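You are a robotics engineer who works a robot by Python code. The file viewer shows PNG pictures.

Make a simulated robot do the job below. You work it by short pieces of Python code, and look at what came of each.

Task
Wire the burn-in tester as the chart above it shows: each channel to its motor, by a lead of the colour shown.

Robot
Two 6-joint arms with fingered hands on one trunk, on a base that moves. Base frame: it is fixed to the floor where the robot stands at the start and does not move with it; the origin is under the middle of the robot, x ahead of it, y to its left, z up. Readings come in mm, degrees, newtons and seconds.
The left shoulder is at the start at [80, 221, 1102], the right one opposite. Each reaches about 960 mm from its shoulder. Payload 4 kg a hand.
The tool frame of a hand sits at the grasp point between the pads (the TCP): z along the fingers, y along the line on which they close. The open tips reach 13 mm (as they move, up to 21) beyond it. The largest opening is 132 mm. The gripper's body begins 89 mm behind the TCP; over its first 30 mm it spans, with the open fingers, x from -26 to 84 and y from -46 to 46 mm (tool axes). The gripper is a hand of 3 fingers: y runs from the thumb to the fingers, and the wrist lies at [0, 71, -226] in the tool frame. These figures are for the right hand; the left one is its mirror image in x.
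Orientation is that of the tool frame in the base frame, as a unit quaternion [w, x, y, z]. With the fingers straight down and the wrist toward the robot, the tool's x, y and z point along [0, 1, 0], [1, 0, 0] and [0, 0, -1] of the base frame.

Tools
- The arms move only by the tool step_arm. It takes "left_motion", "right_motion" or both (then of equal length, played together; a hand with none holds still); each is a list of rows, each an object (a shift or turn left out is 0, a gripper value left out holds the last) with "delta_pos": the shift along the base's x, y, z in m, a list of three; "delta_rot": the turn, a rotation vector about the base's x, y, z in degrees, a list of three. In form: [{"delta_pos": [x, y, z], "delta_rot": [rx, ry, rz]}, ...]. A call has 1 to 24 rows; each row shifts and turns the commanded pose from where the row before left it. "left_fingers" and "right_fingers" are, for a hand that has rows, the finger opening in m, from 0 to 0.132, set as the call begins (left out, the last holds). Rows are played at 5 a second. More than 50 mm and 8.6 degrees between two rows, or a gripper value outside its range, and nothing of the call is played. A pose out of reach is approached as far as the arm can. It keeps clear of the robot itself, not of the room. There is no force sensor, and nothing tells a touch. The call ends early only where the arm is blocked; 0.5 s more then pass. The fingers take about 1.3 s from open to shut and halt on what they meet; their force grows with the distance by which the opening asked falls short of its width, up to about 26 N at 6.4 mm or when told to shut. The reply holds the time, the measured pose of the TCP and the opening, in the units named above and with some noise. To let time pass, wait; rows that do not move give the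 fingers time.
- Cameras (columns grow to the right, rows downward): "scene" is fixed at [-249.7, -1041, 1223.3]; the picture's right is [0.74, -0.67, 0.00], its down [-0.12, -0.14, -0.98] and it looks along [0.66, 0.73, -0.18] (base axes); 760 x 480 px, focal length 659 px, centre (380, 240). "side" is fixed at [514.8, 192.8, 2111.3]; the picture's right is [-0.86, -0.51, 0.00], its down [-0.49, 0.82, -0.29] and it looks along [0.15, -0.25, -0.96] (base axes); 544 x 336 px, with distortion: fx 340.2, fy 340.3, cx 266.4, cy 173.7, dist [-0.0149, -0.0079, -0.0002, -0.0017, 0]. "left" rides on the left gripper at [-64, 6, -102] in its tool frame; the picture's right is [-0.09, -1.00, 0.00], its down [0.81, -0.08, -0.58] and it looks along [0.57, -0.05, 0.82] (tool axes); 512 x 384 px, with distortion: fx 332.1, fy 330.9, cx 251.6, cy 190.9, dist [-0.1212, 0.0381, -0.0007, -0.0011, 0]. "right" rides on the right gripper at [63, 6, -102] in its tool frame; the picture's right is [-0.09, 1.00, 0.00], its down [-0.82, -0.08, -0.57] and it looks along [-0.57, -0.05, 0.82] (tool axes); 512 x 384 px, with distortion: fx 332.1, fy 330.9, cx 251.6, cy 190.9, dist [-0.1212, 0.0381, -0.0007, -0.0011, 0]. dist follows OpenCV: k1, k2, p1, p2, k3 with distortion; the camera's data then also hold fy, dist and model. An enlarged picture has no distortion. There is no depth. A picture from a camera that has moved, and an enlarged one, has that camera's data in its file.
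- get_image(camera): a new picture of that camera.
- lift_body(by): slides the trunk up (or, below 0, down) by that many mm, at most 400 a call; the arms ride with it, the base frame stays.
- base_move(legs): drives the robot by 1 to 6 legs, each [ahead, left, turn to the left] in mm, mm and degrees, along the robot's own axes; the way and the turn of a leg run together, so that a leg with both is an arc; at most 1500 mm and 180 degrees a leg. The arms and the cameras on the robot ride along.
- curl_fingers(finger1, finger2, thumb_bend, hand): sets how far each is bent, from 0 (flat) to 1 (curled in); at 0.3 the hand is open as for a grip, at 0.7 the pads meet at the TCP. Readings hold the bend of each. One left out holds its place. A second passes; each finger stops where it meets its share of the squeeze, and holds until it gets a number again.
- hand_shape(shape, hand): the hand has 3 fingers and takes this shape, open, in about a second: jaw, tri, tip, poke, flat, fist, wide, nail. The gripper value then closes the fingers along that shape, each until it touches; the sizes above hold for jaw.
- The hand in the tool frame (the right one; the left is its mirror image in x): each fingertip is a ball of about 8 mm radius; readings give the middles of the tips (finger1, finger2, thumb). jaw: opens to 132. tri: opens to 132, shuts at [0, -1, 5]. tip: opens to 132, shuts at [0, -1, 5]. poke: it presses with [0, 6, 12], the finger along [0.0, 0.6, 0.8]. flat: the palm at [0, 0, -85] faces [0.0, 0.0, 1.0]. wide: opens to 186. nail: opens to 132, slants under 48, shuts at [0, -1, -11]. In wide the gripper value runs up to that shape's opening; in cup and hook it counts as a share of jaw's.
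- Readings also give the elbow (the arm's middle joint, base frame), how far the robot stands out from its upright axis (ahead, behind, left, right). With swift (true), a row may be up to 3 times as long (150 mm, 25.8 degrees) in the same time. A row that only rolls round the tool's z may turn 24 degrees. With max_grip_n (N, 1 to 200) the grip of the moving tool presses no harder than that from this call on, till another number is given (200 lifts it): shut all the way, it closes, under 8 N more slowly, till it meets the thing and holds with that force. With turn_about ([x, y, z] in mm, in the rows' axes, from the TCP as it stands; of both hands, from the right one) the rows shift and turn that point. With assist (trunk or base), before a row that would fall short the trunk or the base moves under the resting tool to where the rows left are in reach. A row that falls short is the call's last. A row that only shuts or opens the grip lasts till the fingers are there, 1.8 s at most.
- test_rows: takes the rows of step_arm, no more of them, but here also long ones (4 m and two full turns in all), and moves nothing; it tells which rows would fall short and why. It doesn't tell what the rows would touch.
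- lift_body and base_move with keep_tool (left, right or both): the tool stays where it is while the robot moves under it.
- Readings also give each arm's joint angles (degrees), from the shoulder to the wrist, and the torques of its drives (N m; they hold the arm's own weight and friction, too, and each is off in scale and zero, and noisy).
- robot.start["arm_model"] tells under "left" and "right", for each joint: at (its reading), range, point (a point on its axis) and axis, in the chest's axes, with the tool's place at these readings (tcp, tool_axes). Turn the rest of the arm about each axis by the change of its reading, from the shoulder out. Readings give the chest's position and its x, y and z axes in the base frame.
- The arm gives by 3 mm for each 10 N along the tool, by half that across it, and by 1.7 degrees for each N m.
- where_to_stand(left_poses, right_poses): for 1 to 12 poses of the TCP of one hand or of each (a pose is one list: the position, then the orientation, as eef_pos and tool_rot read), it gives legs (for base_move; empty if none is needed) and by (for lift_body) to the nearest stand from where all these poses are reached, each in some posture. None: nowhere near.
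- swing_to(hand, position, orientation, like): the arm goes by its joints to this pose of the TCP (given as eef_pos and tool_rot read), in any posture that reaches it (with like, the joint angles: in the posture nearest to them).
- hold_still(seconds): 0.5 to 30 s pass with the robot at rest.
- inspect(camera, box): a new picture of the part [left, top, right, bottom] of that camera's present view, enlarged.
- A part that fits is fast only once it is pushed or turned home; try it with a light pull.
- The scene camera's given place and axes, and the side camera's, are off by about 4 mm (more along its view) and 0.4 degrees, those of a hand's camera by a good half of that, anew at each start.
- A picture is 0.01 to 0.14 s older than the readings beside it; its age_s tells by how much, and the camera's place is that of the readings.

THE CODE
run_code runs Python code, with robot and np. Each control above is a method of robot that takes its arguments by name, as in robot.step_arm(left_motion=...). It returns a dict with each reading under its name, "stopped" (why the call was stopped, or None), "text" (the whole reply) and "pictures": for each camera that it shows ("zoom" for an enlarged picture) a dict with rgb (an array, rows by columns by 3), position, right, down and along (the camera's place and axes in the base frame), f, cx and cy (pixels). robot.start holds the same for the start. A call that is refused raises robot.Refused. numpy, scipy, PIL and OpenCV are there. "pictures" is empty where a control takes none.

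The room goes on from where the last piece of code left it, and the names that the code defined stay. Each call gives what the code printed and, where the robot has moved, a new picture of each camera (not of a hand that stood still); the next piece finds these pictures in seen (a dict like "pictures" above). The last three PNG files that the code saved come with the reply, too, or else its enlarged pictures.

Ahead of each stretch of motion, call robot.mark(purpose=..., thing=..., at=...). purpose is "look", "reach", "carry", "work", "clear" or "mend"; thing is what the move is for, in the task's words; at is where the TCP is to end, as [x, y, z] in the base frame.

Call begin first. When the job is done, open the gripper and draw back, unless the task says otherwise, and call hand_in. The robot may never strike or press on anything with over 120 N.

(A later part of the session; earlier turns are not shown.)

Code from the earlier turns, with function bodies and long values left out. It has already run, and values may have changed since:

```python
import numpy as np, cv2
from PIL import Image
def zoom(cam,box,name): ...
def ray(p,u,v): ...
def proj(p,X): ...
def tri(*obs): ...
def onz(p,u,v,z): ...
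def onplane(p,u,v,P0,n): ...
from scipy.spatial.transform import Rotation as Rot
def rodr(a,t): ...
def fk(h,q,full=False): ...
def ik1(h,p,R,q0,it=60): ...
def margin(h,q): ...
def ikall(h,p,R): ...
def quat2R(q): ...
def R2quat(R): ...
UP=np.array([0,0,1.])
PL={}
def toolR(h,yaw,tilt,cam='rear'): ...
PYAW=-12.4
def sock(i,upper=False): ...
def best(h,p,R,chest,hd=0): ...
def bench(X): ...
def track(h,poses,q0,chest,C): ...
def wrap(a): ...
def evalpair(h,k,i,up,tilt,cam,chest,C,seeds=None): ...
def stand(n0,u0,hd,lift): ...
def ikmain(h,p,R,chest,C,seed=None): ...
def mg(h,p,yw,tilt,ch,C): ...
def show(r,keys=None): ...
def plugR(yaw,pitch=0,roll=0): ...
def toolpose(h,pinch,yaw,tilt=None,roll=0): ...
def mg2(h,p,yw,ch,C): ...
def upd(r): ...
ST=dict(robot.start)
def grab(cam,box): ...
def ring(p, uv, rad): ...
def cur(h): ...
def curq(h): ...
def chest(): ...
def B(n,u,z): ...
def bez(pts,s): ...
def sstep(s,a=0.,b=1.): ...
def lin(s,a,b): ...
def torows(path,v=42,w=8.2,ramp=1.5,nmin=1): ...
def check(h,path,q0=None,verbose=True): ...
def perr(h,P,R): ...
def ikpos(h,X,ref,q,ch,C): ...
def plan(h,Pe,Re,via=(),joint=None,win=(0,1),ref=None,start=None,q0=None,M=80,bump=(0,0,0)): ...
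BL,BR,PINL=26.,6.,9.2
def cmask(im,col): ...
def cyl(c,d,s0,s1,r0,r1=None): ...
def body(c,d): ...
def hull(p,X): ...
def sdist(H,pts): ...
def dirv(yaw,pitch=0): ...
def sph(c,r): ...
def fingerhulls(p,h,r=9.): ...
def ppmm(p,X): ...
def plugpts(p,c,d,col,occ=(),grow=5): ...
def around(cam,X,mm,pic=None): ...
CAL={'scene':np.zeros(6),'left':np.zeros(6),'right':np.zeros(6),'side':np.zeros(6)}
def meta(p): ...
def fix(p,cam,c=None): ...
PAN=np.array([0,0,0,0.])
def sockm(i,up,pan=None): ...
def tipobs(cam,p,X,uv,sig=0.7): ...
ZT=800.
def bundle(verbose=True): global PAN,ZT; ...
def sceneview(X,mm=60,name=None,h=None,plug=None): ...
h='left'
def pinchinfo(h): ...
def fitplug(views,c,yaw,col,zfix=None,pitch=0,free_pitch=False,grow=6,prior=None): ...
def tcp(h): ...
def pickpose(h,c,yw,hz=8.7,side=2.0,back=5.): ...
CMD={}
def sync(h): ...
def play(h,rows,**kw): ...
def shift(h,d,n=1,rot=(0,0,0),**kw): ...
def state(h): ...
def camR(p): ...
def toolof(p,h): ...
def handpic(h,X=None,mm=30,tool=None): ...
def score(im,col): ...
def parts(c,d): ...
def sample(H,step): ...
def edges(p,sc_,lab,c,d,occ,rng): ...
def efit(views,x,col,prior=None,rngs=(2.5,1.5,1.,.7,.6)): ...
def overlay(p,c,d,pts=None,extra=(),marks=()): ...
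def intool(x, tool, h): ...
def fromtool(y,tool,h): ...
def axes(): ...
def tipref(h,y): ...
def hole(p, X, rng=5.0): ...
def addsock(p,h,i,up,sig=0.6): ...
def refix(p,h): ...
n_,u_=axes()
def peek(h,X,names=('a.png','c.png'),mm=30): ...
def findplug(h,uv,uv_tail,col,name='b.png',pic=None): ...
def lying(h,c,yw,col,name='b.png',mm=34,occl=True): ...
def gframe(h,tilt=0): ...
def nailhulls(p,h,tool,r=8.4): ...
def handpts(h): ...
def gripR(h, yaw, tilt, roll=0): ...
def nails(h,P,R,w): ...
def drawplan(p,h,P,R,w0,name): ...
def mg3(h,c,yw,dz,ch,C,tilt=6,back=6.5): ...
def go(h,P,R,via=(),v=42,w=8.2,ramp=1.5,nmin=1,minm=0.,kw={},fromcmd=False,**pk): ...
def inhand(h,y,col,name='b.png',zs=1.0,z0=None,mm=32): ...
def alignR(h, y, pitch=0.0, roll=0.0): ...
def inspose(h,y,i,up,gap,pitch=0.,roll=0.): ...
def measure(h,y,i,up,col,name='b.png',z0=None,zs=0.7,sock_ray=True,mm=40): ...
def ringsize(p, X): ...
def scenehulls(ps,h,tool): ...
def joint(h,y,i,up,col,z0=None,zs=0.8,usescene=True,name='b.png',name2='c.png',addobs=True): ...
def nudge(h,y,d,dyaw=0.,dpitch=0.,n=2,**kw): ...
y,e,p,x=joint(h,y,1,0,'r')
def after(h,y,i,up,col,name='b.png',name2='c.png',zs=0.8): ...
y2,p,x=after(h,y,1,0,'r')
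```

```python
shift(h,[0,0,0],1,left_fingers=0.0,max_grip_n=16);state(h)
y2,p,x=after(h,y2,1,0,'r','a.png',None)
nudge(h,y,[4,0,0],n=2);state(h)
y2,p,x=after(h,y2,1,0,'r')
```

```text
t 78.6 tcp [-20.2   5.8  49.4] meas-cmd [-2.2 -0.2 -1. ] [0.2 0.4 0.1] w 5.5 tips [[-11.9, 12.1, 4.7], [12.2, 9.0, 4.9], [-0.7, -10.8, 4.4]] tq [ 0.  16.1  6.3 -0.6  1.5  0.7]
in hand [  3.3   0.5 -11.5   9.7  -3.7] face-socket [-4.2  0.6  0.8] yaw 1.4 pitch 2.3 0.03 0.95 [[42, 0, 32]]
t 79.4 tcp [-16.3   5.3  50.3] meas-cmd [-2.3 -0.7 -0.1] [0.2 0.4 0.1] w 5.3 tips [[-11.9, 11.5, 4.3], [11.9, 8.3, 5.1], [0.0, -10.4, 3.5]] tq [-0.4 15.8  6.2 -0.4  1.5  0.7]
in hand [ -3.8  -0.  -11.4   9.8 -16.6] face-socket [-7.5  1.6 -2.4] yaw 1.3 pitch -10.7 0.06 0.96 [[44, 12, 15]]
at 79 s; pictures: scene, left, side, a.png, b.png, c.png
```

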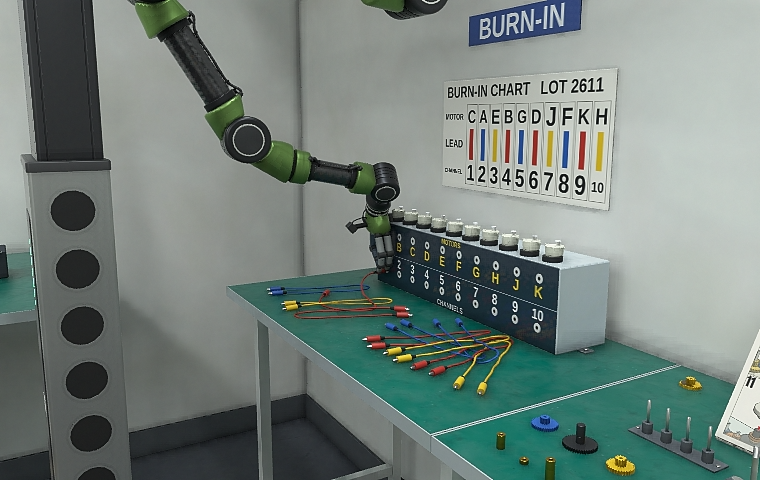

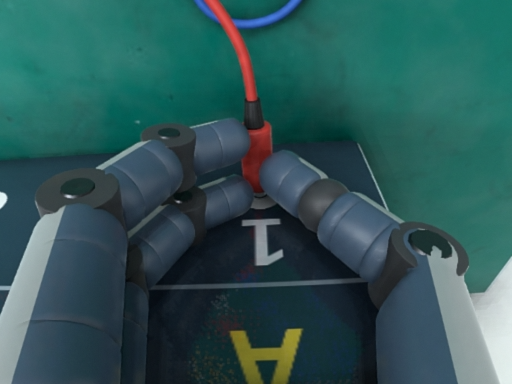

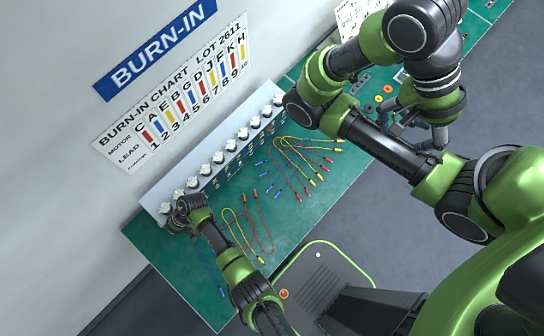

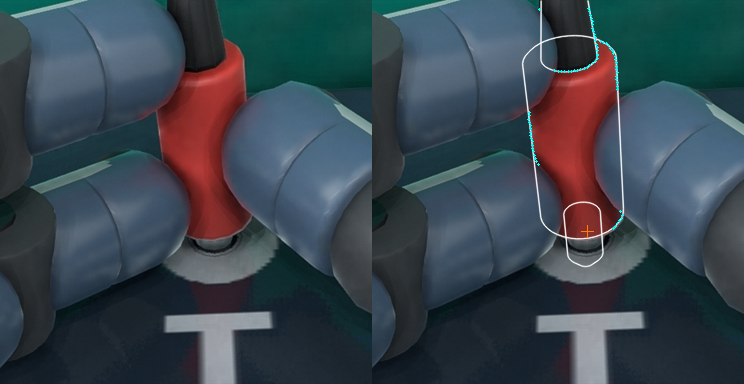

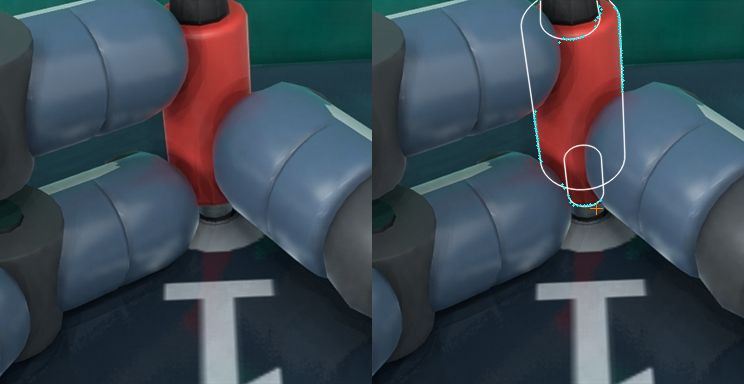

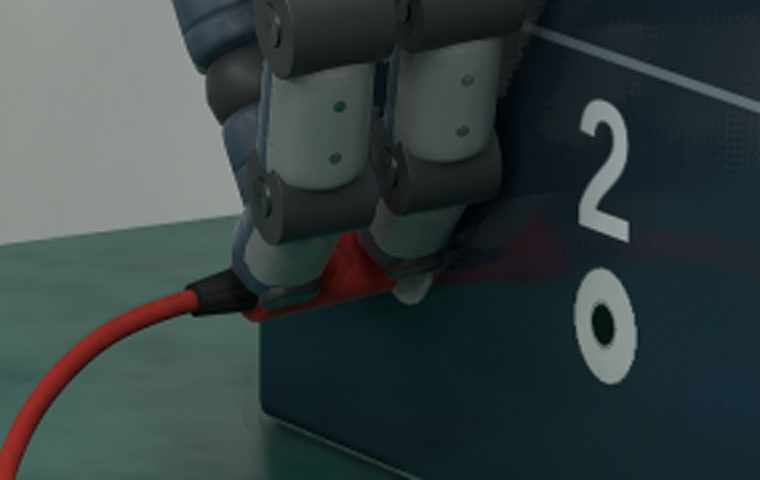

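```python
shift(h,-5*n_-2*UP,2,left_fingers=0.018);state(h)
def insock(h,i,up,col,depth=4.5,pitch=5.,yaw=0.,name='b.png',name2='c.png',usescene=True,mm=42):
    # pose of a plug whose pin is in the socket
    n_,u_=axes();S=sockm(i,up);Bn=np.array([n_,u_,UP]).T
    p=handpic(h,X=S-16*n_,mm=mm);occ=nailhulls(p,h,p['tool'],8.2)
    d=dirv(PYAW+PAN[3]+yaw,pitch);x=np.r_[S-d*(BL/2+PINL-depth),PYAW+PAN[3]+yaw,pitch]
    views=[(p,occ+[hull(p,cyl(S,n_,-2,12,4.5))])]
    if usescene:
        ps=sceneview(S-16*n_,40);views.append((ps,scenehulls(ps,h,p['tool'])+[hull(ps,cyl(S,n_,-1,12,4.5))]))
    def pr(x):
        d=dirv(x[3],x[4]);X=x[:3]+d*((S-x[:3])@n_)/(d@n_)-S;return [X@u_/0.8,X[2]/0.5]
    x,E,q=efit(views,x,col,prior=pr,rngs=(3,2,1.3,.9,.6));e=(x[:3]+dirv(x[3],x[4])*BL/2-S)@Bn
    print('face-socket',e,'yaw %.1f pitch %.1f'%(wrap(x[3]-PYAW-PAN[3]),x[4]),'in hand',intool(x,p['tool'],h),q['med'],q['inl'],q['n'])
    if name: Image.fromarray(np.hstack([p['rgb'][:,70:-70],overlay(p,x[:3],dirv(x[3],x[4]),E[0],marks=[proj(p,S)])[:,70:-70]])).save(name)
    if usescene and name2: Image.fromarray(np.vstack([ps['rgb'][130:370,100:660],overlay(ps,x[:3],dirv(x[3],x[4]),E[1],marks=[proj(ps,S)])[130:370,100:660]])).save(name2)
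    return x,e,intool(x,p['tool'],h)
x,e,y2=insock(h,1,0,'r')
```

```text
t 80.3 tcp [-18.    5.2  47.7] meas-cmd [ 1.  -0.8 -0.7] [0.  0.1 0.1] w 20.4 tips [[-12.3, 17.9, 4.8], [11.9, 15.9, 5.0], [0.7, -16.2, 2.6]] tq [-1.4 12.2  5.1 -0.3  0.1 -0. ]
face-socket [-5.4  1.1 -0.1] yaw 1.6 pitch 4.6 in hand [  0.    0.1 -10.5  10.   -1.4] 0.04 1.0 [[121, 0, 59], [17, 0, 24]]
at 80 s; pictures: scene, left, side, b.png, c.png
```

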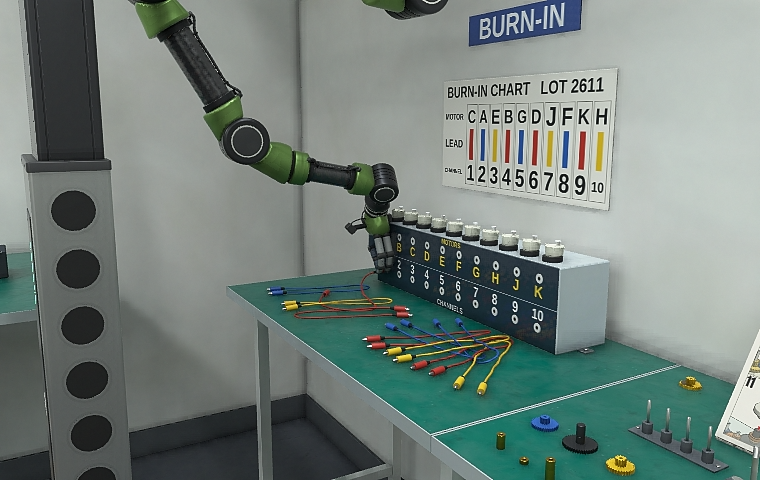

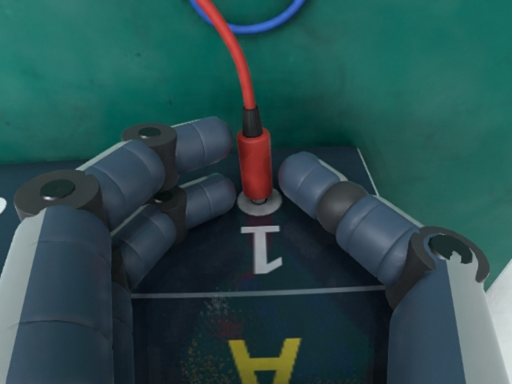

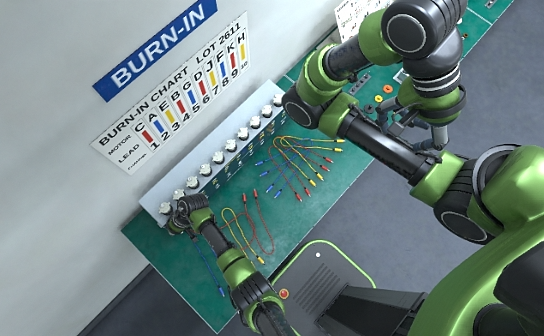

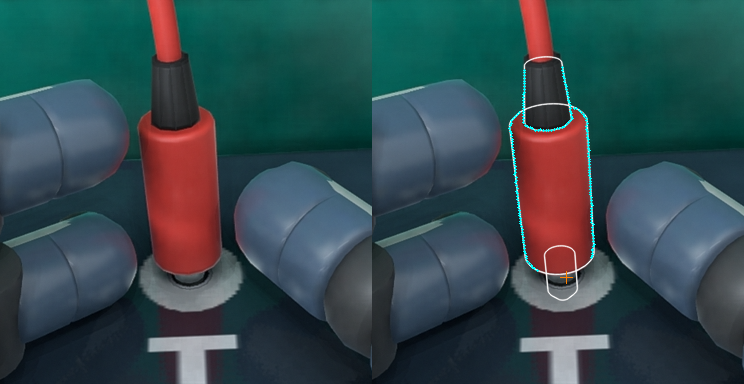

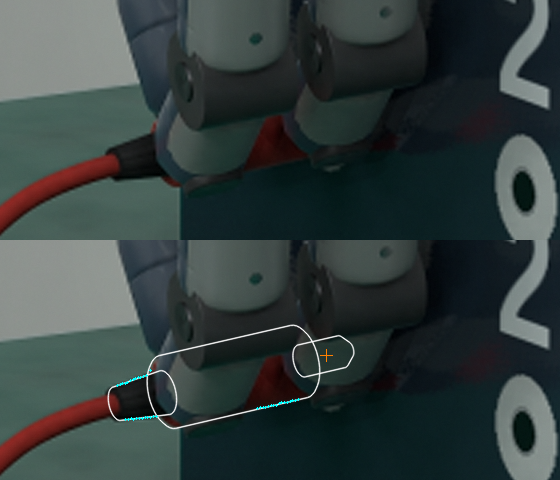

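```python
def regrip_pose(h,x,s=21.5,tilt=6,skew=4,dz=0.6):
    d=dirv(x[3],x[4]);X=x[:3]+d*(BL/2-s)+UP*dz
    R=toolR(h,PYAW+PAN[3]+(-skew if h=='left' else skew),tilt)
    return X-R@np.array([0,-.4,4.3]),R
P,R=regrip_pose(h,x);Pt,Rt=toolof(robot.get_image(camera=h)['pictures'][h],h)
d=P-Pt;print(d@np.array([n_,u_,UP]).T)
shift(h,d,2,Rot.from_matrix(R@Rt.T).as_rotvec(degrees=True));state(h)
shift(h,[0,0,0],1,left_fingers=0.0,max_grip_n=20);state(h)
x,e,y2=insock(h,1,0,'r',depth=PINL+e[0],pitch=x[4],name='a.png',name2=None)
shift(h,(-e[0]+3.5)*n_+1.2*UP,3);state(h)
x,e,y2=insock(h,1,0,'r',depth=8,pitch=1)
```

```text
[-7.8  0.5 -6.3]
t 81.3 tcp [-25.4   5.8  42.3] meas-cmd [ 1.4 -0.8  0.2] [-0.  -0.3  0.2] w 17.0 tips [[-12.2, 17.0, 5.3], [12.2, 17.2, 6.0], [-0.1, -17.6, 4.3]] tq [-1.4 12.8  4.6 -0.2  0.   0.1]
t 82.4 tcp [-25.2   5.5  42. ] meas-cmd [ 1.6 -1.  -0.1] [-0.  -0.3  0.2] w 3.5 tips [[-11.7, 11.1, 5.9], [12.1, 11.3, 5.7], [-0.2, -11.1, 4.5]] tq [-1.1 12.2  5.  -0.2  0.2  0. ]
face-socket [-4.3  0.9 -0.4] yaw 2.4 pitch 2.8 in hand [ 9.4  1.1 -4.9  6.4 -3.4] 0.04 0.91 [[61, 0, 35], [0, 0, 0]]
t 83.4 tcp [-25.2   6.3  41.5] meas-cmd [-6.3 -0.3 -1.8] [0.2 0.3 0.4] w 3.5 tips [[-11.7, 11.1, 5.9], [12.1, 11.3, 5.7], [-0.2, -11.1, 4.5]] tq [-0.3 19.2  7.6 -0.7  2.7  1.2]
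face-socket [-4.   1.3 -0.7] yaw 2.1 pitch 4.0 in hand [ 8.4  0.9 -3.9  6.  -1.8] 0.09 0.86 [[59, 0, 32], [0, 0, 0]]
at 83 s; pictures: scene, left, side, a.png, b.png, c.png
```

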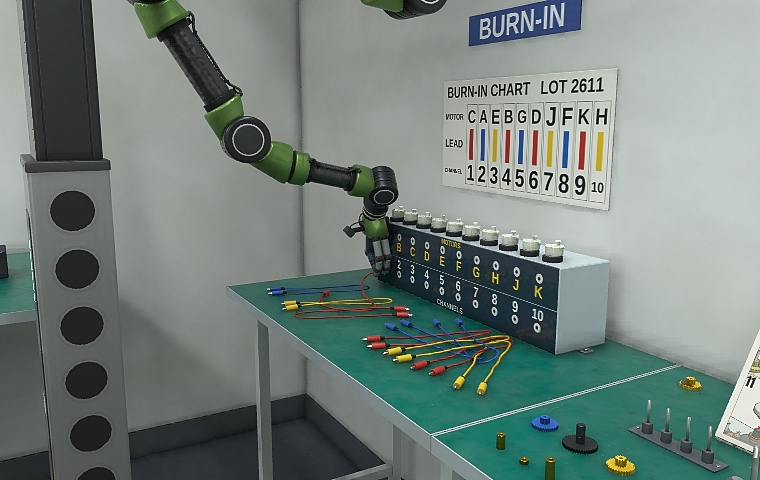

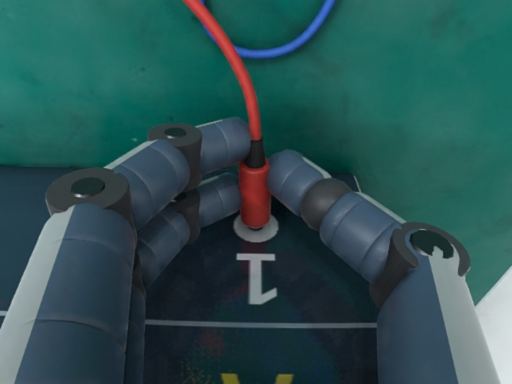

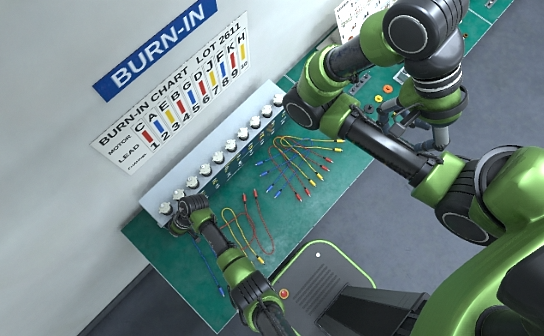

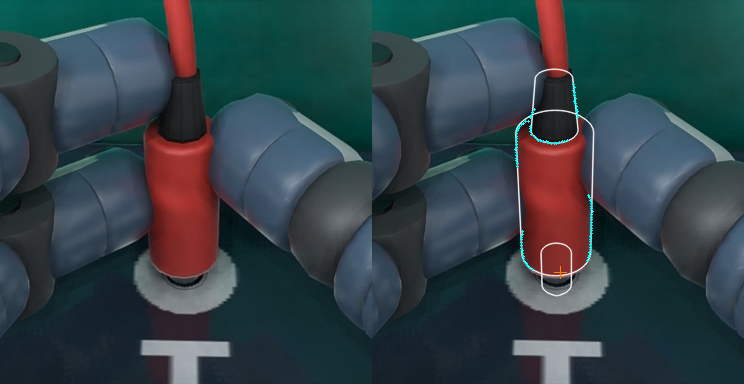

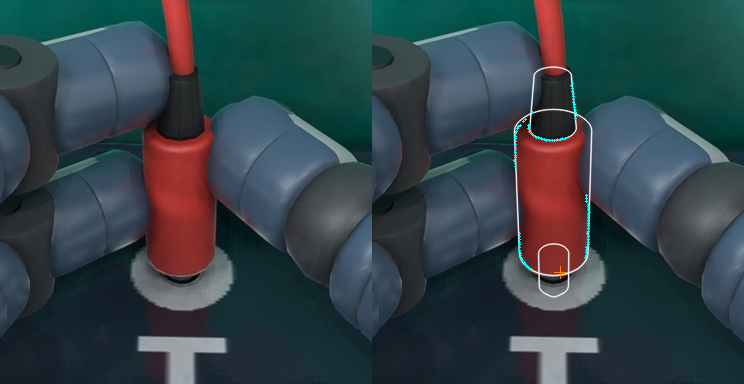

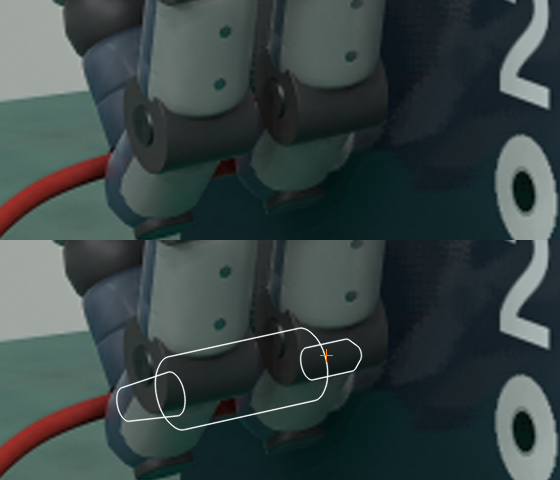

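```python
shift(h,2.6*UP-1.0*u_+0.5*n_,2);state(h)
x,e,y2=insock(h,1,0,'r',depth=6,pitch=2,usescene=False)
ps=sceneview(sockm(1,0)-16*n_,40,'c.png')
```

```text
t 84.3 tcp [-20.9   5.5  43.6] meas-cmd [-2.5 -0.  -2.3] [0.2 0.1 0.1] w 3.5 tips [[-11.7, 11.1, 5.9], [12.1, 11.3, 5.7], [-0.2, -11.1, 4.5]] tq [-1.  17.5  7.1 -0.6  1.5  0.7]
face-socket [-0.2  0.5 -0. ] yaw 1.8 pitch -0.6 in hand [ 9.4  0.9 -6.1  5.8 -6.3] 0.06 0.9 [[56, 0, 31]]
at 84 s; pictures: scene, left, side, b.png, c.png
```

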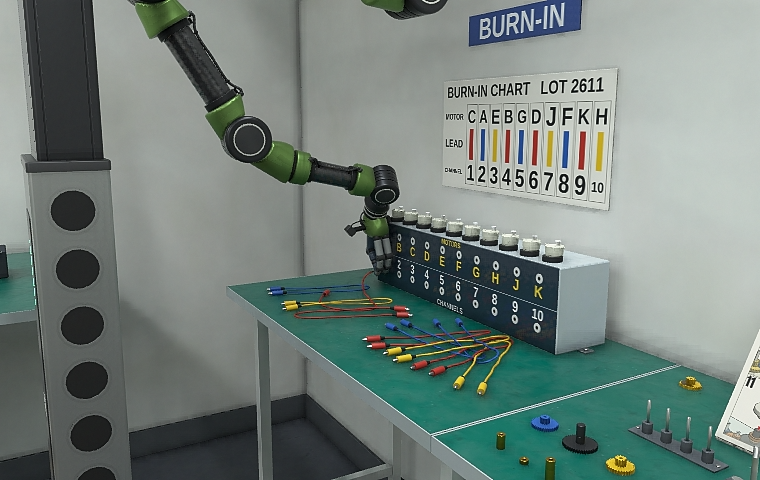

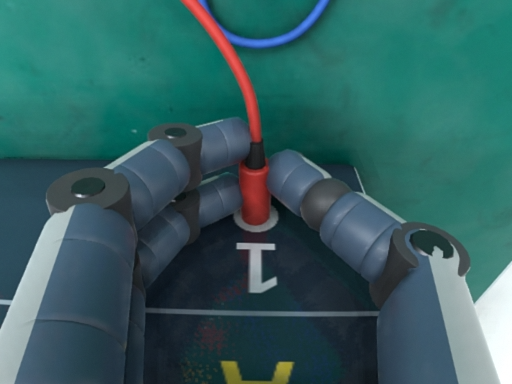

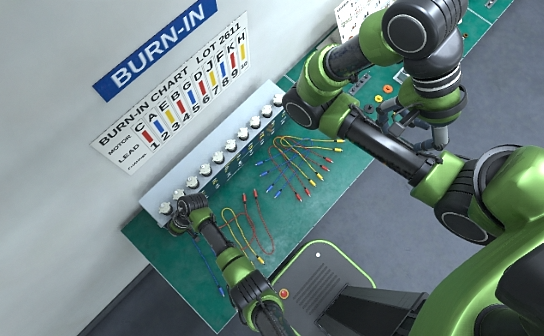

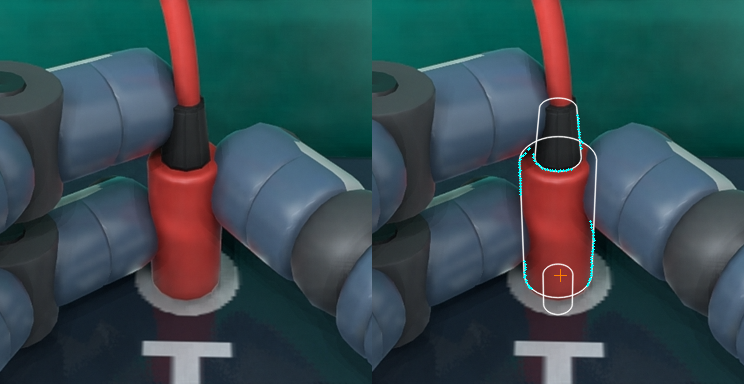

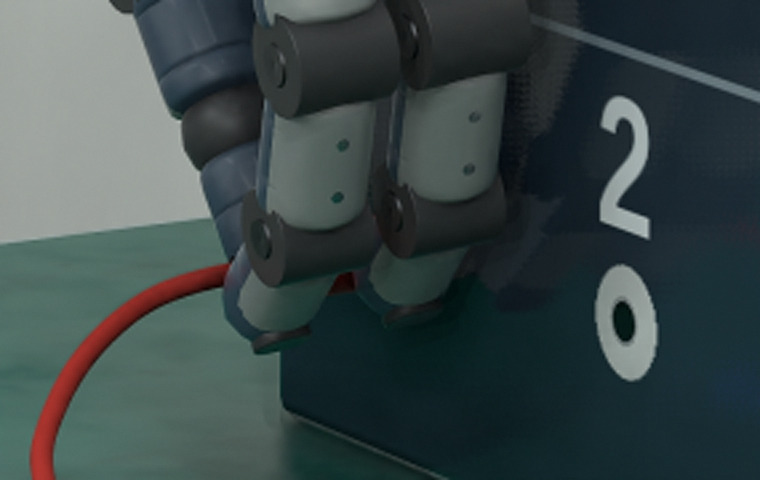

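```python
shift(h,-7*n_-1.5*UP,2);state(h)
x,e,y2=insock(h,1,0,'r',depth=9,pitch=0,usescene=False)
```

```text
t 85.2 tcp [-22.    3.8  44. ] meas-cmd [ 3.4 -1.7 -0.4] [-0.2 -0.4  0.2] w 3.4 tips [[-11.7, 11.1, 5.9], [12.1, 11.3, 5.7], [-0.2, -11.1, 4.5]] tq [-1.7 10.4  4.3 -0.1 -0.9 -0.4]
face-socket [-0.9 -0.3 -0.1] yaw 1.8 pitch -0.3 in hand [10.8  1.1 -7.   5.8 -6.6] 0.09 0.92 [[59, 0, 31]]
at 85 s; pictures: scene, side, b.png
```

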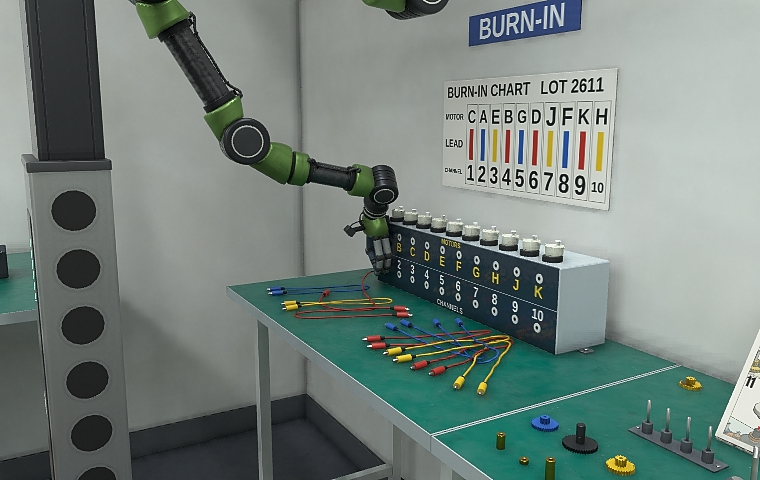

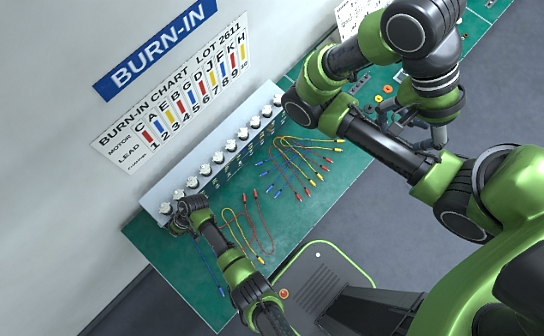

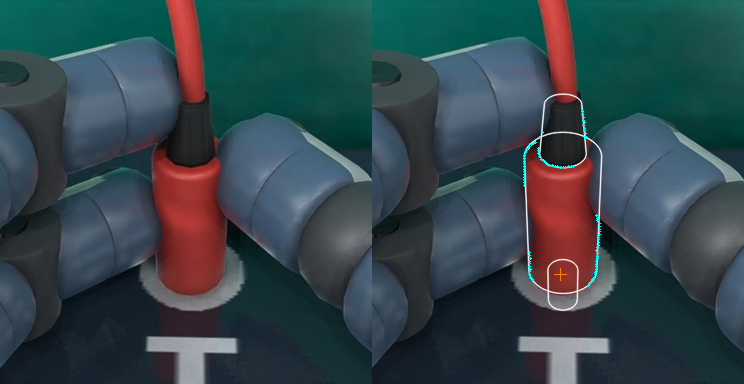

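```python
SD=robot.start['pictures']['side'];Rs=camR(SD);CAL['side']=np.r_[Rs.T@np.array([-2.3,-5.5,2.6]),0,0,0]
def sideview(X,mm=150,name=None):
    p=fix(around('side',X,mm,SD),'side')
    if name: Image.fromarray(p['rgb']).save(name)
    return p
def scenefit(c,yw,col,name=None):
    ps=sceneview(c,40);x,PT,q0=fitplug([(ps,[])],c,yw,col,zfix=ZT+6)
    x,E,q=efit([(ps,[])],x,col,prior=lambda x:[(x[2]-ZT-6)/0.15,x[4]/0.5],rngs=(1.5,1,.6))
    print('scene: plug',bench(x[:3]),'yaw',round(wrap(x[3]-PYAW),1),q['med'],q['inl'],q['n'])
    if name: Image.fromarray(overlay(ps,x[:3],dirv(x[3],x[4]),E[0])).save(name)
    return x[:3].copy(),x[3]
PL={k:(np.r_[v[0][:2]+np.array([-2.3,-5.5]),ZT+6],v[1]) for k,v in PL.items()}
PT_=6.;PR_=2.;BACK=7.8
def pickpose(h,c,yw,dz=0.,tilt=None):
    R=gripR(h,yw,PT_ if tilt is None else tilt,PR_);P=c-BACK*dirv(yw)+R@np.array([0,.4,0]);P[2]=ZT+13.4+dz;return P,R
c,yw=scenefit(*PL['b2'],'b','c.png')
P,R=pickpose(h,c,yw,30);sync(h);Pc,Rc=CMD[h];ref=gframe(h)[1];X0=Pc+Rc@ref
path=plan(h,P,R,via=[X0+UP*70-15*n_,X0+UP*90-130*n_,P+UP*70],win=(.12,1));Q=check(h,path);print(Q[::10]);print(len(torows(path)))
sideview(B(-170,100,0),260,'a.png')
```

```text
scene: plug [-287.8  -28.3    8.6] yaw 163.7 0.13 0.74 [[104, 57, 35]]
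margins [ 93.9  47.4  33.8 122.8   6.8  98.4] |J6|min 79.0 elbow z 1133.0 hand low 72 panel 3 q end [  13.1   -8.    93.9   31.7 -108.2   67.1]
[[  -8.9   23.3   54.2  -41.2  -78.7  -73.6]
 [  -9.1   12.2   74.5  -41.   -78.8  -73.2]
 [  -7.     2.3   89.8  -33.7  -81.7  -59.1]
 [  -4.7   -6.5  100.7  -23.2  -86.   -38.9]
 [  -2.8  -13.5  108.2  -10.9  -91.   -15.2]
 [  -0.6  -17.7  112.5    2.   -96.2    9.7]
 [   3.3  -18.4  112.7   14.2 -101.1   33.3]
 [   8.6  -15.3  107.3   24.6 -105.3   53.3]
 [  13.1   -8.    93.9   31.7 -108.2   67.1]]
25
at 85 s; pictures: c.png, a.png
```

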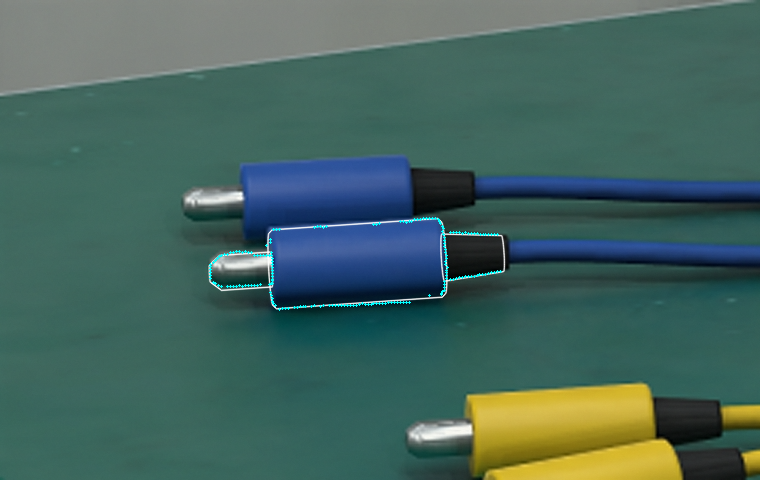

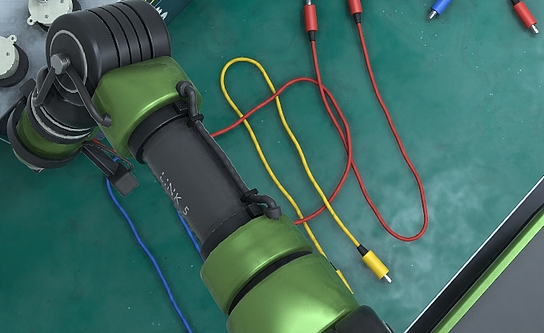

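```python
def opening(h,w): return {h+'_fingers':w/1000}
def letgo(h,thing,relax=2.5):
    n_,u_=axes();robot.mark(purpose='clear',thing=thing,at=(cur(h)[0]+UP*20).round().tolist())
    play(h,[{'delta_pos':list(relax*n_/1000)},{'delta_pos':[0,0,0.001]}],**opening(h,23))
def approach(h,c,yw,thing,dz=30,via=None,win=(.12,1),minm=0,**pk):
    P,R=pickpose(h,c,yw,dz);Pc,Rc=cur(h);X0=Pc+Rc@gframe(h)[1];n_,u_=axes()
    robot.mark(purpose='reach',thing=thing,at=pickpose(h,c,yw)[0].round().tolist())
    if via is None: via=[X0+UP*70-15*n_,X0*.5+P*.5+UP*80,P+UP*60]
    go(h,P,R,via=via,win=win,minm=minm,**pk)
letgo(h,'red plug in channel 1')
approach(h,c,yw,'blue lead, plug for channel 2',via=[X0+UP*70-15*n_,X0+UP*90-130*n_,P+UP*70])
c,yw,p=lying(h,c,yw,'b',mm=45)
drawplan(p,h,*pickpose(h,c,yw),23,'a.png')
```

```text
margins [ 93.9  47.5  33.8 122.8   6.6  98.4] |J6|min 79.0 elbow z 1132.0 hand low 72 panel 3 q end [  13.1   -7.9   93.9   31.7 -108.4   67.1]
t 92.4 tcp [-280.4  -28.9   44.6] meas-cmd [-0.3 -2.3  1.2] [-0.3  0.  -0.2] w 23.2 tips [[-11.6, 19.3, 5.1], [12.0, 19.3, 4.9], [0.1, -19.5, 3.7]] tq [-1.3  4.7  4.8  0.4 -0.  -0. ]
plug [-286.   -31.3    8.5] yaw 164.5 {'med': 0.07, 'inl': 0.94, 'n': [[143, 22, 53]], 'sd': [0.11, 0.06, 0.14, 0.19, 0.35]}
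at 92 s; pictures: scene, left, side, b.png, a.png
```

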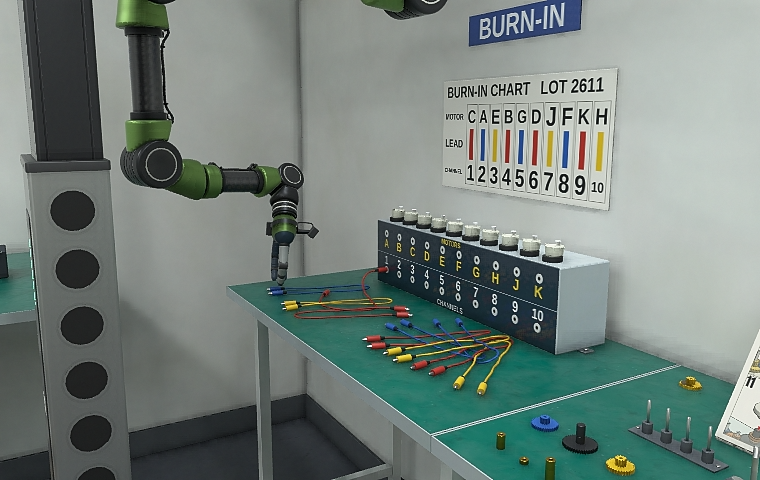

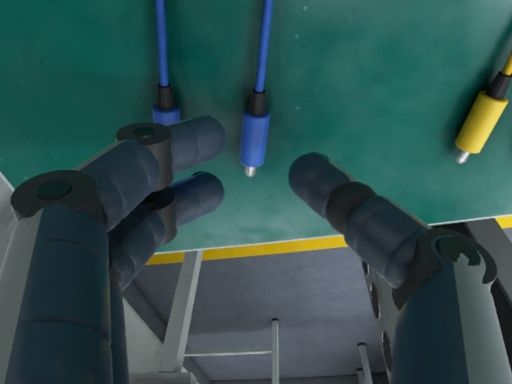

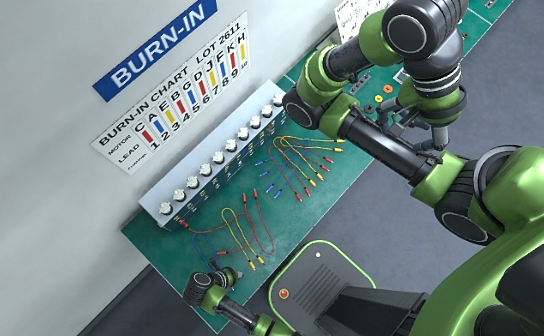

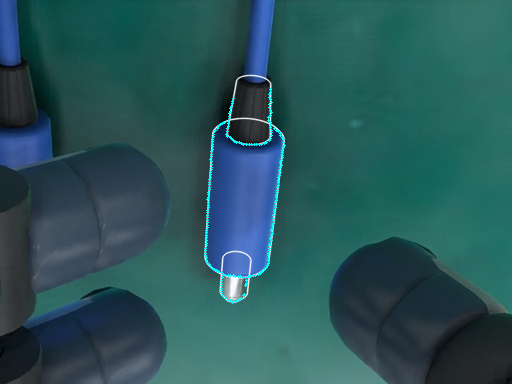

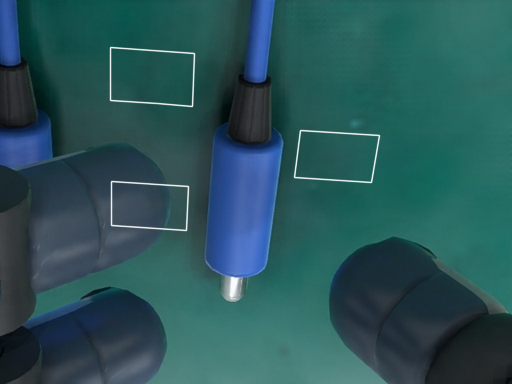

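```python
def descend(h,c,yw,p,dz=-0.3,tilt=None):
    P,R=pickpose(h,c,yw,dz,tilt);Pt,Rt=p['tool'];Pc,Rc=cur(h)
    CMD[h]=(np.r_[Pt[:2],(Pt[2]+Pc[2])/2],Rt);ref=gframe(h)[1]
    go(h,P,R,via=[P+R@ref+UP*22,P+R@ref+UP*12],v=11,joint=False,win=(0,.55),fromcmd=True)
def shut(h,col,N_=8):
    shift(h,[0,0,0],1,max_grip_n=N_,**opening(h,0));state(h)
    return inhand(h,[6.7,1 if h=='left' else -1,-9.3,6 if h=='left' else -6,-6.5],col)
descend(h,c,yw,p)
y,x,p=shut(h,'b')
ps=sceneview(c,40,'c.png')
```

```text
margins [ 93.4  58.5  54.  132.4   6.8 105.7] |J6|min 104.0 elbow z 1133.0 hand low 42 panel 182 q end [  13.6   -6.3   86.9   31.  -103.7   64.5]
t 94.0 tcp [-278.1  -29.5   15.5] meas-cmd [0.3 0.2 2.4] [0.  0.4 0.1] w 23.3 tips [[-11.6, 19.3, 5.1], [12.0, 19.3, 4.9], [0.1, -19.5, 3.7]] tq [-1.6  4.4  4.1  0.4  0.3 -0.2]
t 94.9 tcp [-277.6  -28.8   15.6] meas-cmd [0.8 0.9 2.5] [0.2 0.1 0.2] w 7.5 tips [[-12.0, 12.0, 4.9], [12.0, 11.0, 5.7], [-0.4, -13.2, 4.4]] tq [-1.7  3.1  3.6  0.3 -0.1 -0. ]
in hand [  8.5   1.4 -10.    3.5  -6.4] {'med': 0.08, 'inl': 0.93, 'n': [[80, 18, 55]], 'sd': [0.47, 0.2, 0.57, 0.21, 0.61]} world [-286.6  -29.8    5.2] pitch -0.4
at 95 s; pictures: scene, left, side, b.png, c.png
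```

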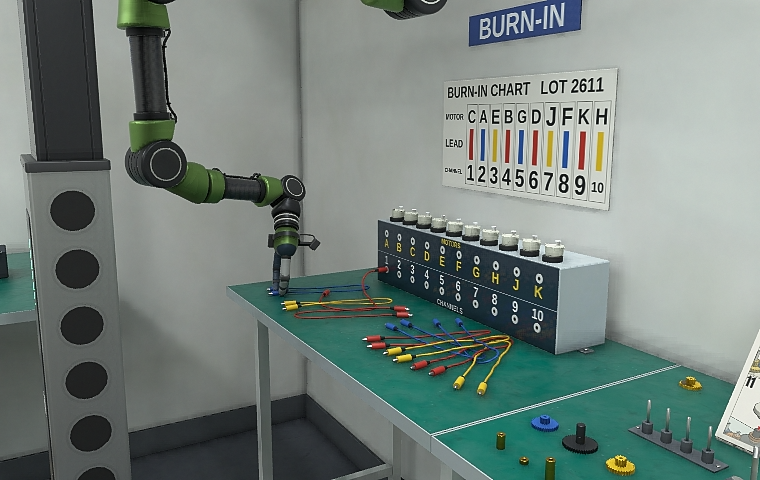

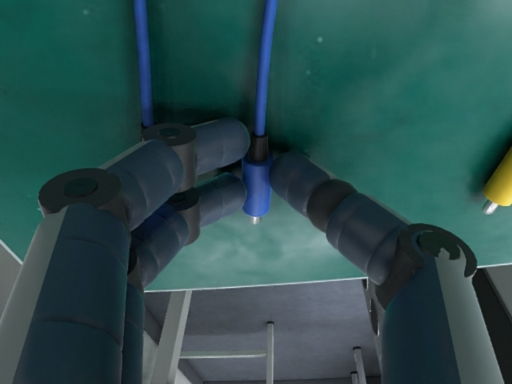

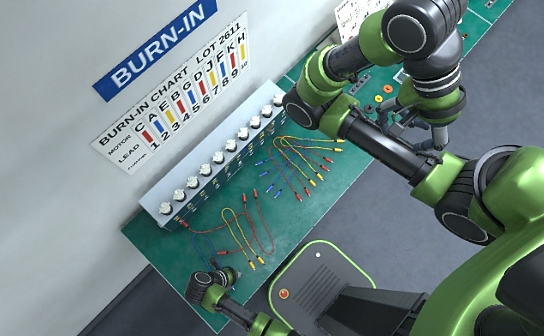

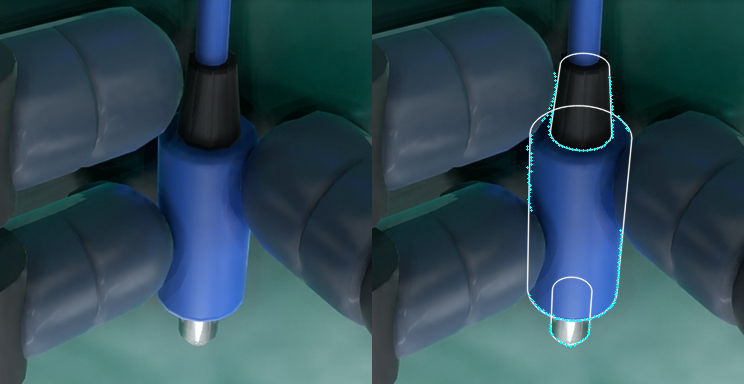

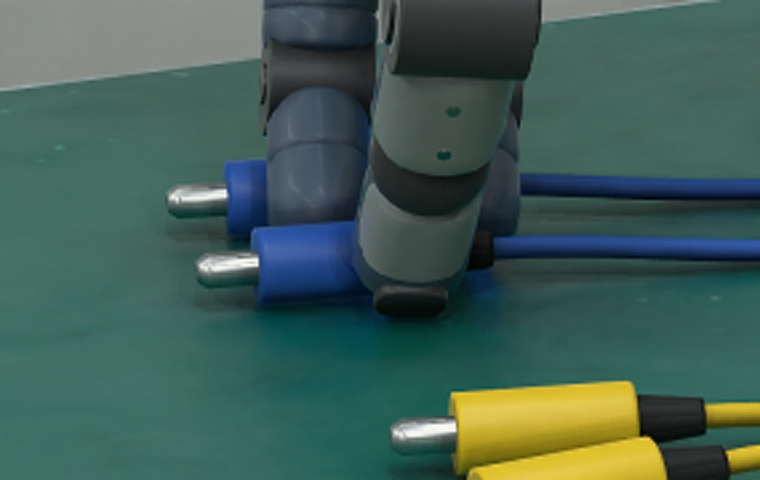

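```python
def carry(h,y,i,up,thing,mid=None,gap=7,win=(.1,.93),minm=0,**pk):
    n_,u_=axes();P,R=inspose(h,y,i,up,gap);ref=gframe(h)[1];Pc,Rc=CMD[h];X0=Pc+Rc@ref;X1=P+R@ref
    robot.mark(purpose='carry',thing=thing,at=(P+(gap+PINL)*n_).round().tolist())
    if mid is None: mid=[(X0+X1)/2+UP*50-20*n_]
    go(h,P,R,via=[X0+UP*55,X0+UP*60]+list(mid)+[X1-60*n_+UP*10,X1-25*n_],win=win,v=30,ramp=2,fromcmd=True,minm=minm,**pk)
carry(h,y,2,0,'blue lead, plug for channel 2',mid=[B(-200,-70,95),B(-110,-10,90)])
y,e,p,x=joint(h,y+np.array([0,0,-.6,3,0]),2,0,'b')
```

```text
margins [ 90.4  50.5  40.2 123.2  11.3 104. ] |J6|min 84.0 elbow z 1133.0 hand low 42 panel 18 q end [-16.3  23.9  53.7 -40.8 -84.1 -68. ]
t 101.3 tcp [-35.8  66.9  47.7] meas-cmd [1.3 0.2 0.2] [-0.2 -0.  -0.1] w 0.2 tips [[-11.8, 3.0, 4.5], [12.3, 2.0, 3.6], [-0.1, -4.4, 2.8]] tq [-1.4 12.6  4.4 -0.3  0.   0.1]
hole r 3.2 40 pose off [0.5 0.3 0.5] ring [9.34, 0.17, -0.25] 117 depth by ring -2.3
hand  in hand [  8.8  -7.7 -10.6  33.7   8.7] tip-socket [-10.1  -1.9   5.4] yaw 30.7 pitch 14.1 0.11 0.8 [[0, 10, 0]]
joint in hand [  7.8  -6.7 -10.6  30.6  10.3] tip-socket [-10.6  -1.8   6. ] yaw 27.6 pitch 15.8 0.07 0.8 [[0, 10, 0], [0, 0, 0]]
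at 101 s; pictures: scene, left, side, c.png, b.png
```

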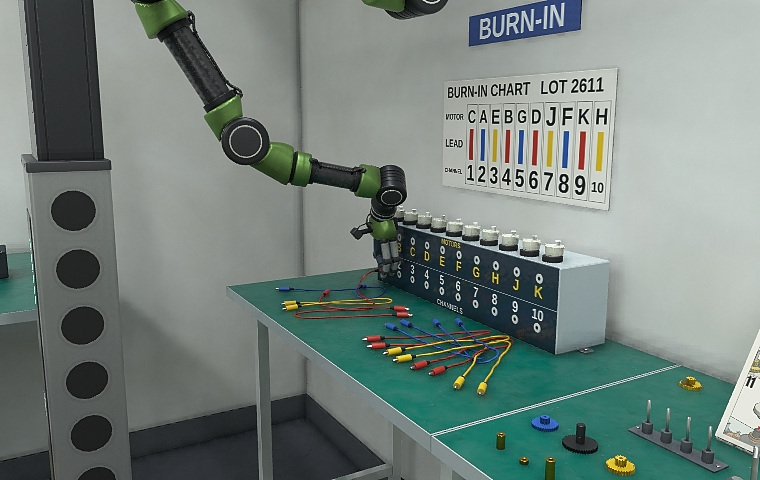

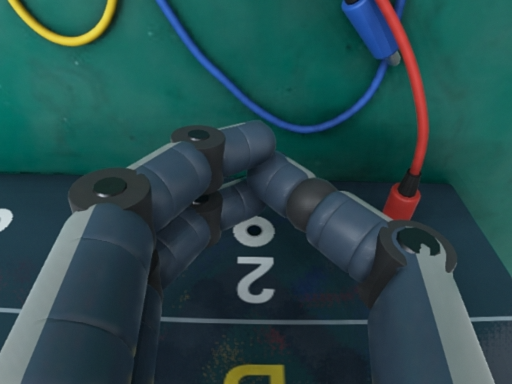

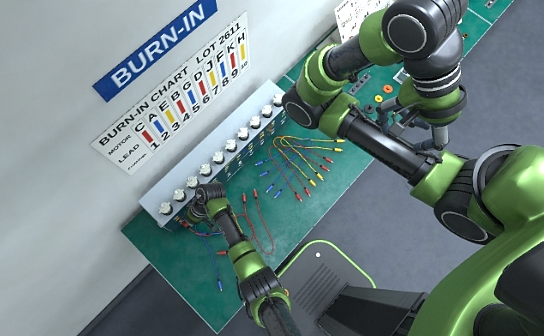

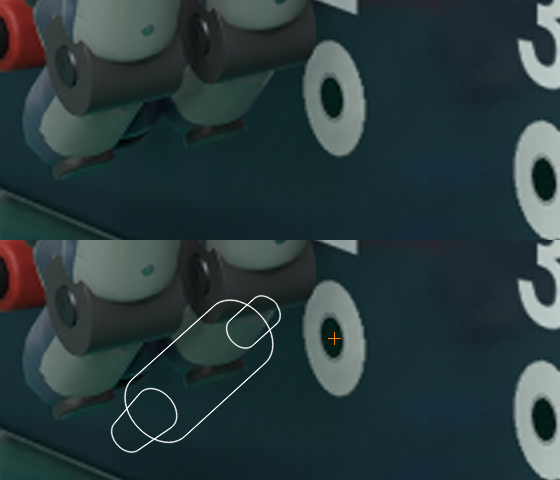

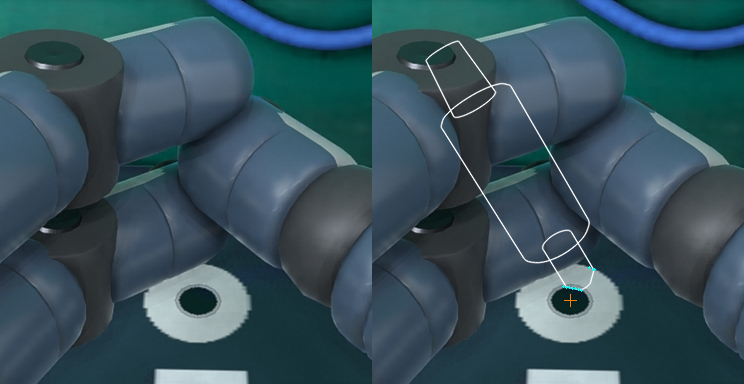

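```python
m=fix(robot.get_image(camera=h)['pictures'][h],h)
c,yw=findplug(h,(372,28),(352,-2),'b',pic=m);print(bench(c),yw-PYAW)
p=fix(grab('left',[260,0,512,189]),h);Image.fromarray(p['rgb']).save('a.png')
sideview(B(-150,40,0),200,'b.png');sceneview(B(-130,20,10),130,'c.png');
```

```text
[-78.5  23.4   8.6] 44.448181781810916
at 101 s; pictures: a.png, b.png, c.png
```

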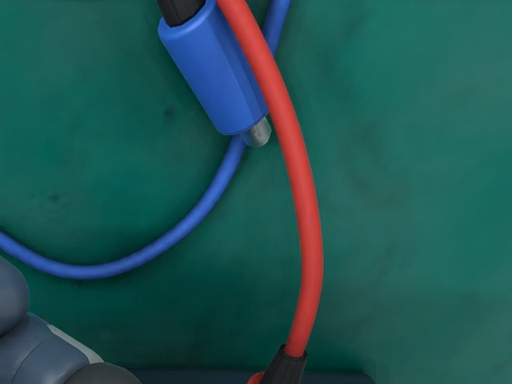

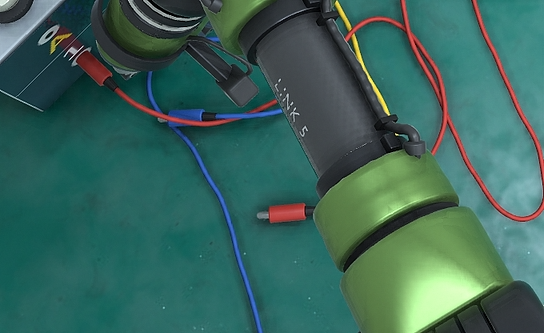

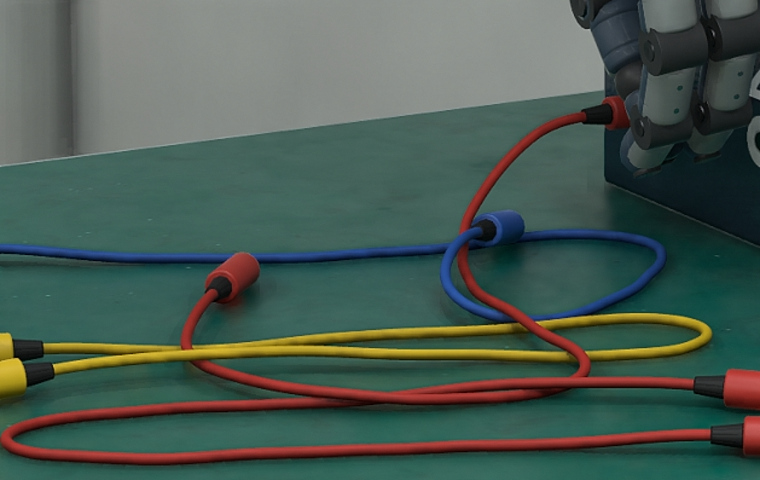

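```python
SHAPE={'left':'nail','right':'nail'}
def gframe(h,tilt=0): return toolR(h,0,tilt).T,np.array([0,0,-7.])
def nailhulls(p,h,tool,r=8.4):
    P,R=tool;out=[];ft=ST[h+'_fingertips']
    for t,dv in ((ft[0],(0,.97,-.25)),(ft[1],(0,.97,-.25)),(ft[2],(0,-.78,-.62))):
        t=np.array(t)-(np.array(dv) if dv[1]<0 else 0)*1.2;out.append(hull(p,np.r_[sph(P+R@t,r),sph(P+R@(t+24*np.array(dv)),r+.5)]))
    return out
def scenehulls(ps,h,tool):
    P,R=tool;out=[];ft=ST[h+'_fingertips']
    for t,dv,nl in ((ft[0],(0,.97,-.25),(0,-4,8.5)),(ft[1],(0,.97,-.25),(0,-4,8.5)),(ft[2],(0,-.78,-.62),(0,2,10.5))):
        t=np.array(t);dv=np.array(dv)
        out.append(hull(ps,np.r_[sph(P+R@t,8.3),sph(P+R@(t+24*dv),10.5),[P+R@(t+np.array(nl)+np.array([a,0,0.6])+b*dv*np.array([1,1,.3])) for a in(-5,5) for b in(-2,8)]]))
        if dv[1]>0: out.append(hull(ps,np.r_[sph(P+R@(t+24*dv),10.5),sph(P+R@(t+24*dv+np.array([0,17,-28])),11)]))
    return out
def handpts(h):
    m=1 if h=='right' else -1
    return np.array([[-12*m,12,-11,7.7],[0,-12,-12,7.7],[-12*m,55,-45,9],[0,-58,-45,10],[0,0,-125,28],[0,22,-112,26],[0,-22,-112,26],[66*m,6,-104,22],[0,30,-175,35],[0,71,-226,50]],float)
def nails(h,P,R,w):
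    m=1 if h=='right' else -1;yy=w/2+7.7
    return [P+R@np.array(t) for t in ([12*m,yy,-1.6],[-12*m,yy,-1.6],[0,-yy-.8,-1.6])]
def pickpose(h,c,yw,dz=0.,tilt=None):
    R=gripR(h,yw,PT_ if tilt is None else tilt,PR_);P=c-BACK*dirv(yw)+R@np.array([0,.4,0]);P[2]=ZT-1.2+dz;return P,R
PT_=5.5;PR_=3.;BACK=6.2
P,R=pickpose(h,c,yw,56)
robot.mark(purpose='mend',thing='blue plug for channel 2',at=pickpose(h,c,yw)[0].round().tolist())
Pc,Rc=cur(h)
go(h,P,R,via=[Pc-35*n_+UP*25],joint=False,win=(.25,1))
upd(robot.hand_shape(shape='nail',hand=h));shift(h,[0,0,0],1,left_fingers=0.024,max_grip_n=5);state(h)
p=handpic(h,X=c,mm=60);Image.fromarray(p['rgb']).save('a.png')
```

```text
margins [ 90.5  85.8  55.  123.5   6.9 102. ] |J6|min 84.0 elbow z 1171.0 hand low 85 panel 18 q end [ -10.3   22.2   58.2  -25.2 -108.1  -34.9]
t 103.4 tcp [-82.   28.6  54.2] meas-cmd [ 0.7  0.6 -0.6] [-0.1  0.1  0.1] w 0.2 tips [[-11.8, 3.3, 4.8], [12.3, 2.0, 3.6], [-0.1, -4.4, 2.8]] tq [-0.8 12.3  4.5 -0.1 -0.3  0.1]
t 107.0 tcp [-82.1  28.8  54.1] meas-cmd [ 0.5  0.8 -0.7] [ 0.1  0.2 -0.1] w 24.2 tips [[-12.3, 20.0, -10.6], [11.9, 21.3, -11.1], [0.2, -20.9, -12.1]] tq [-1.1 12.2  4.7 -0.1 -0.2  0. ]
at 107 s; pictures: scene, left, side, a.png
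```

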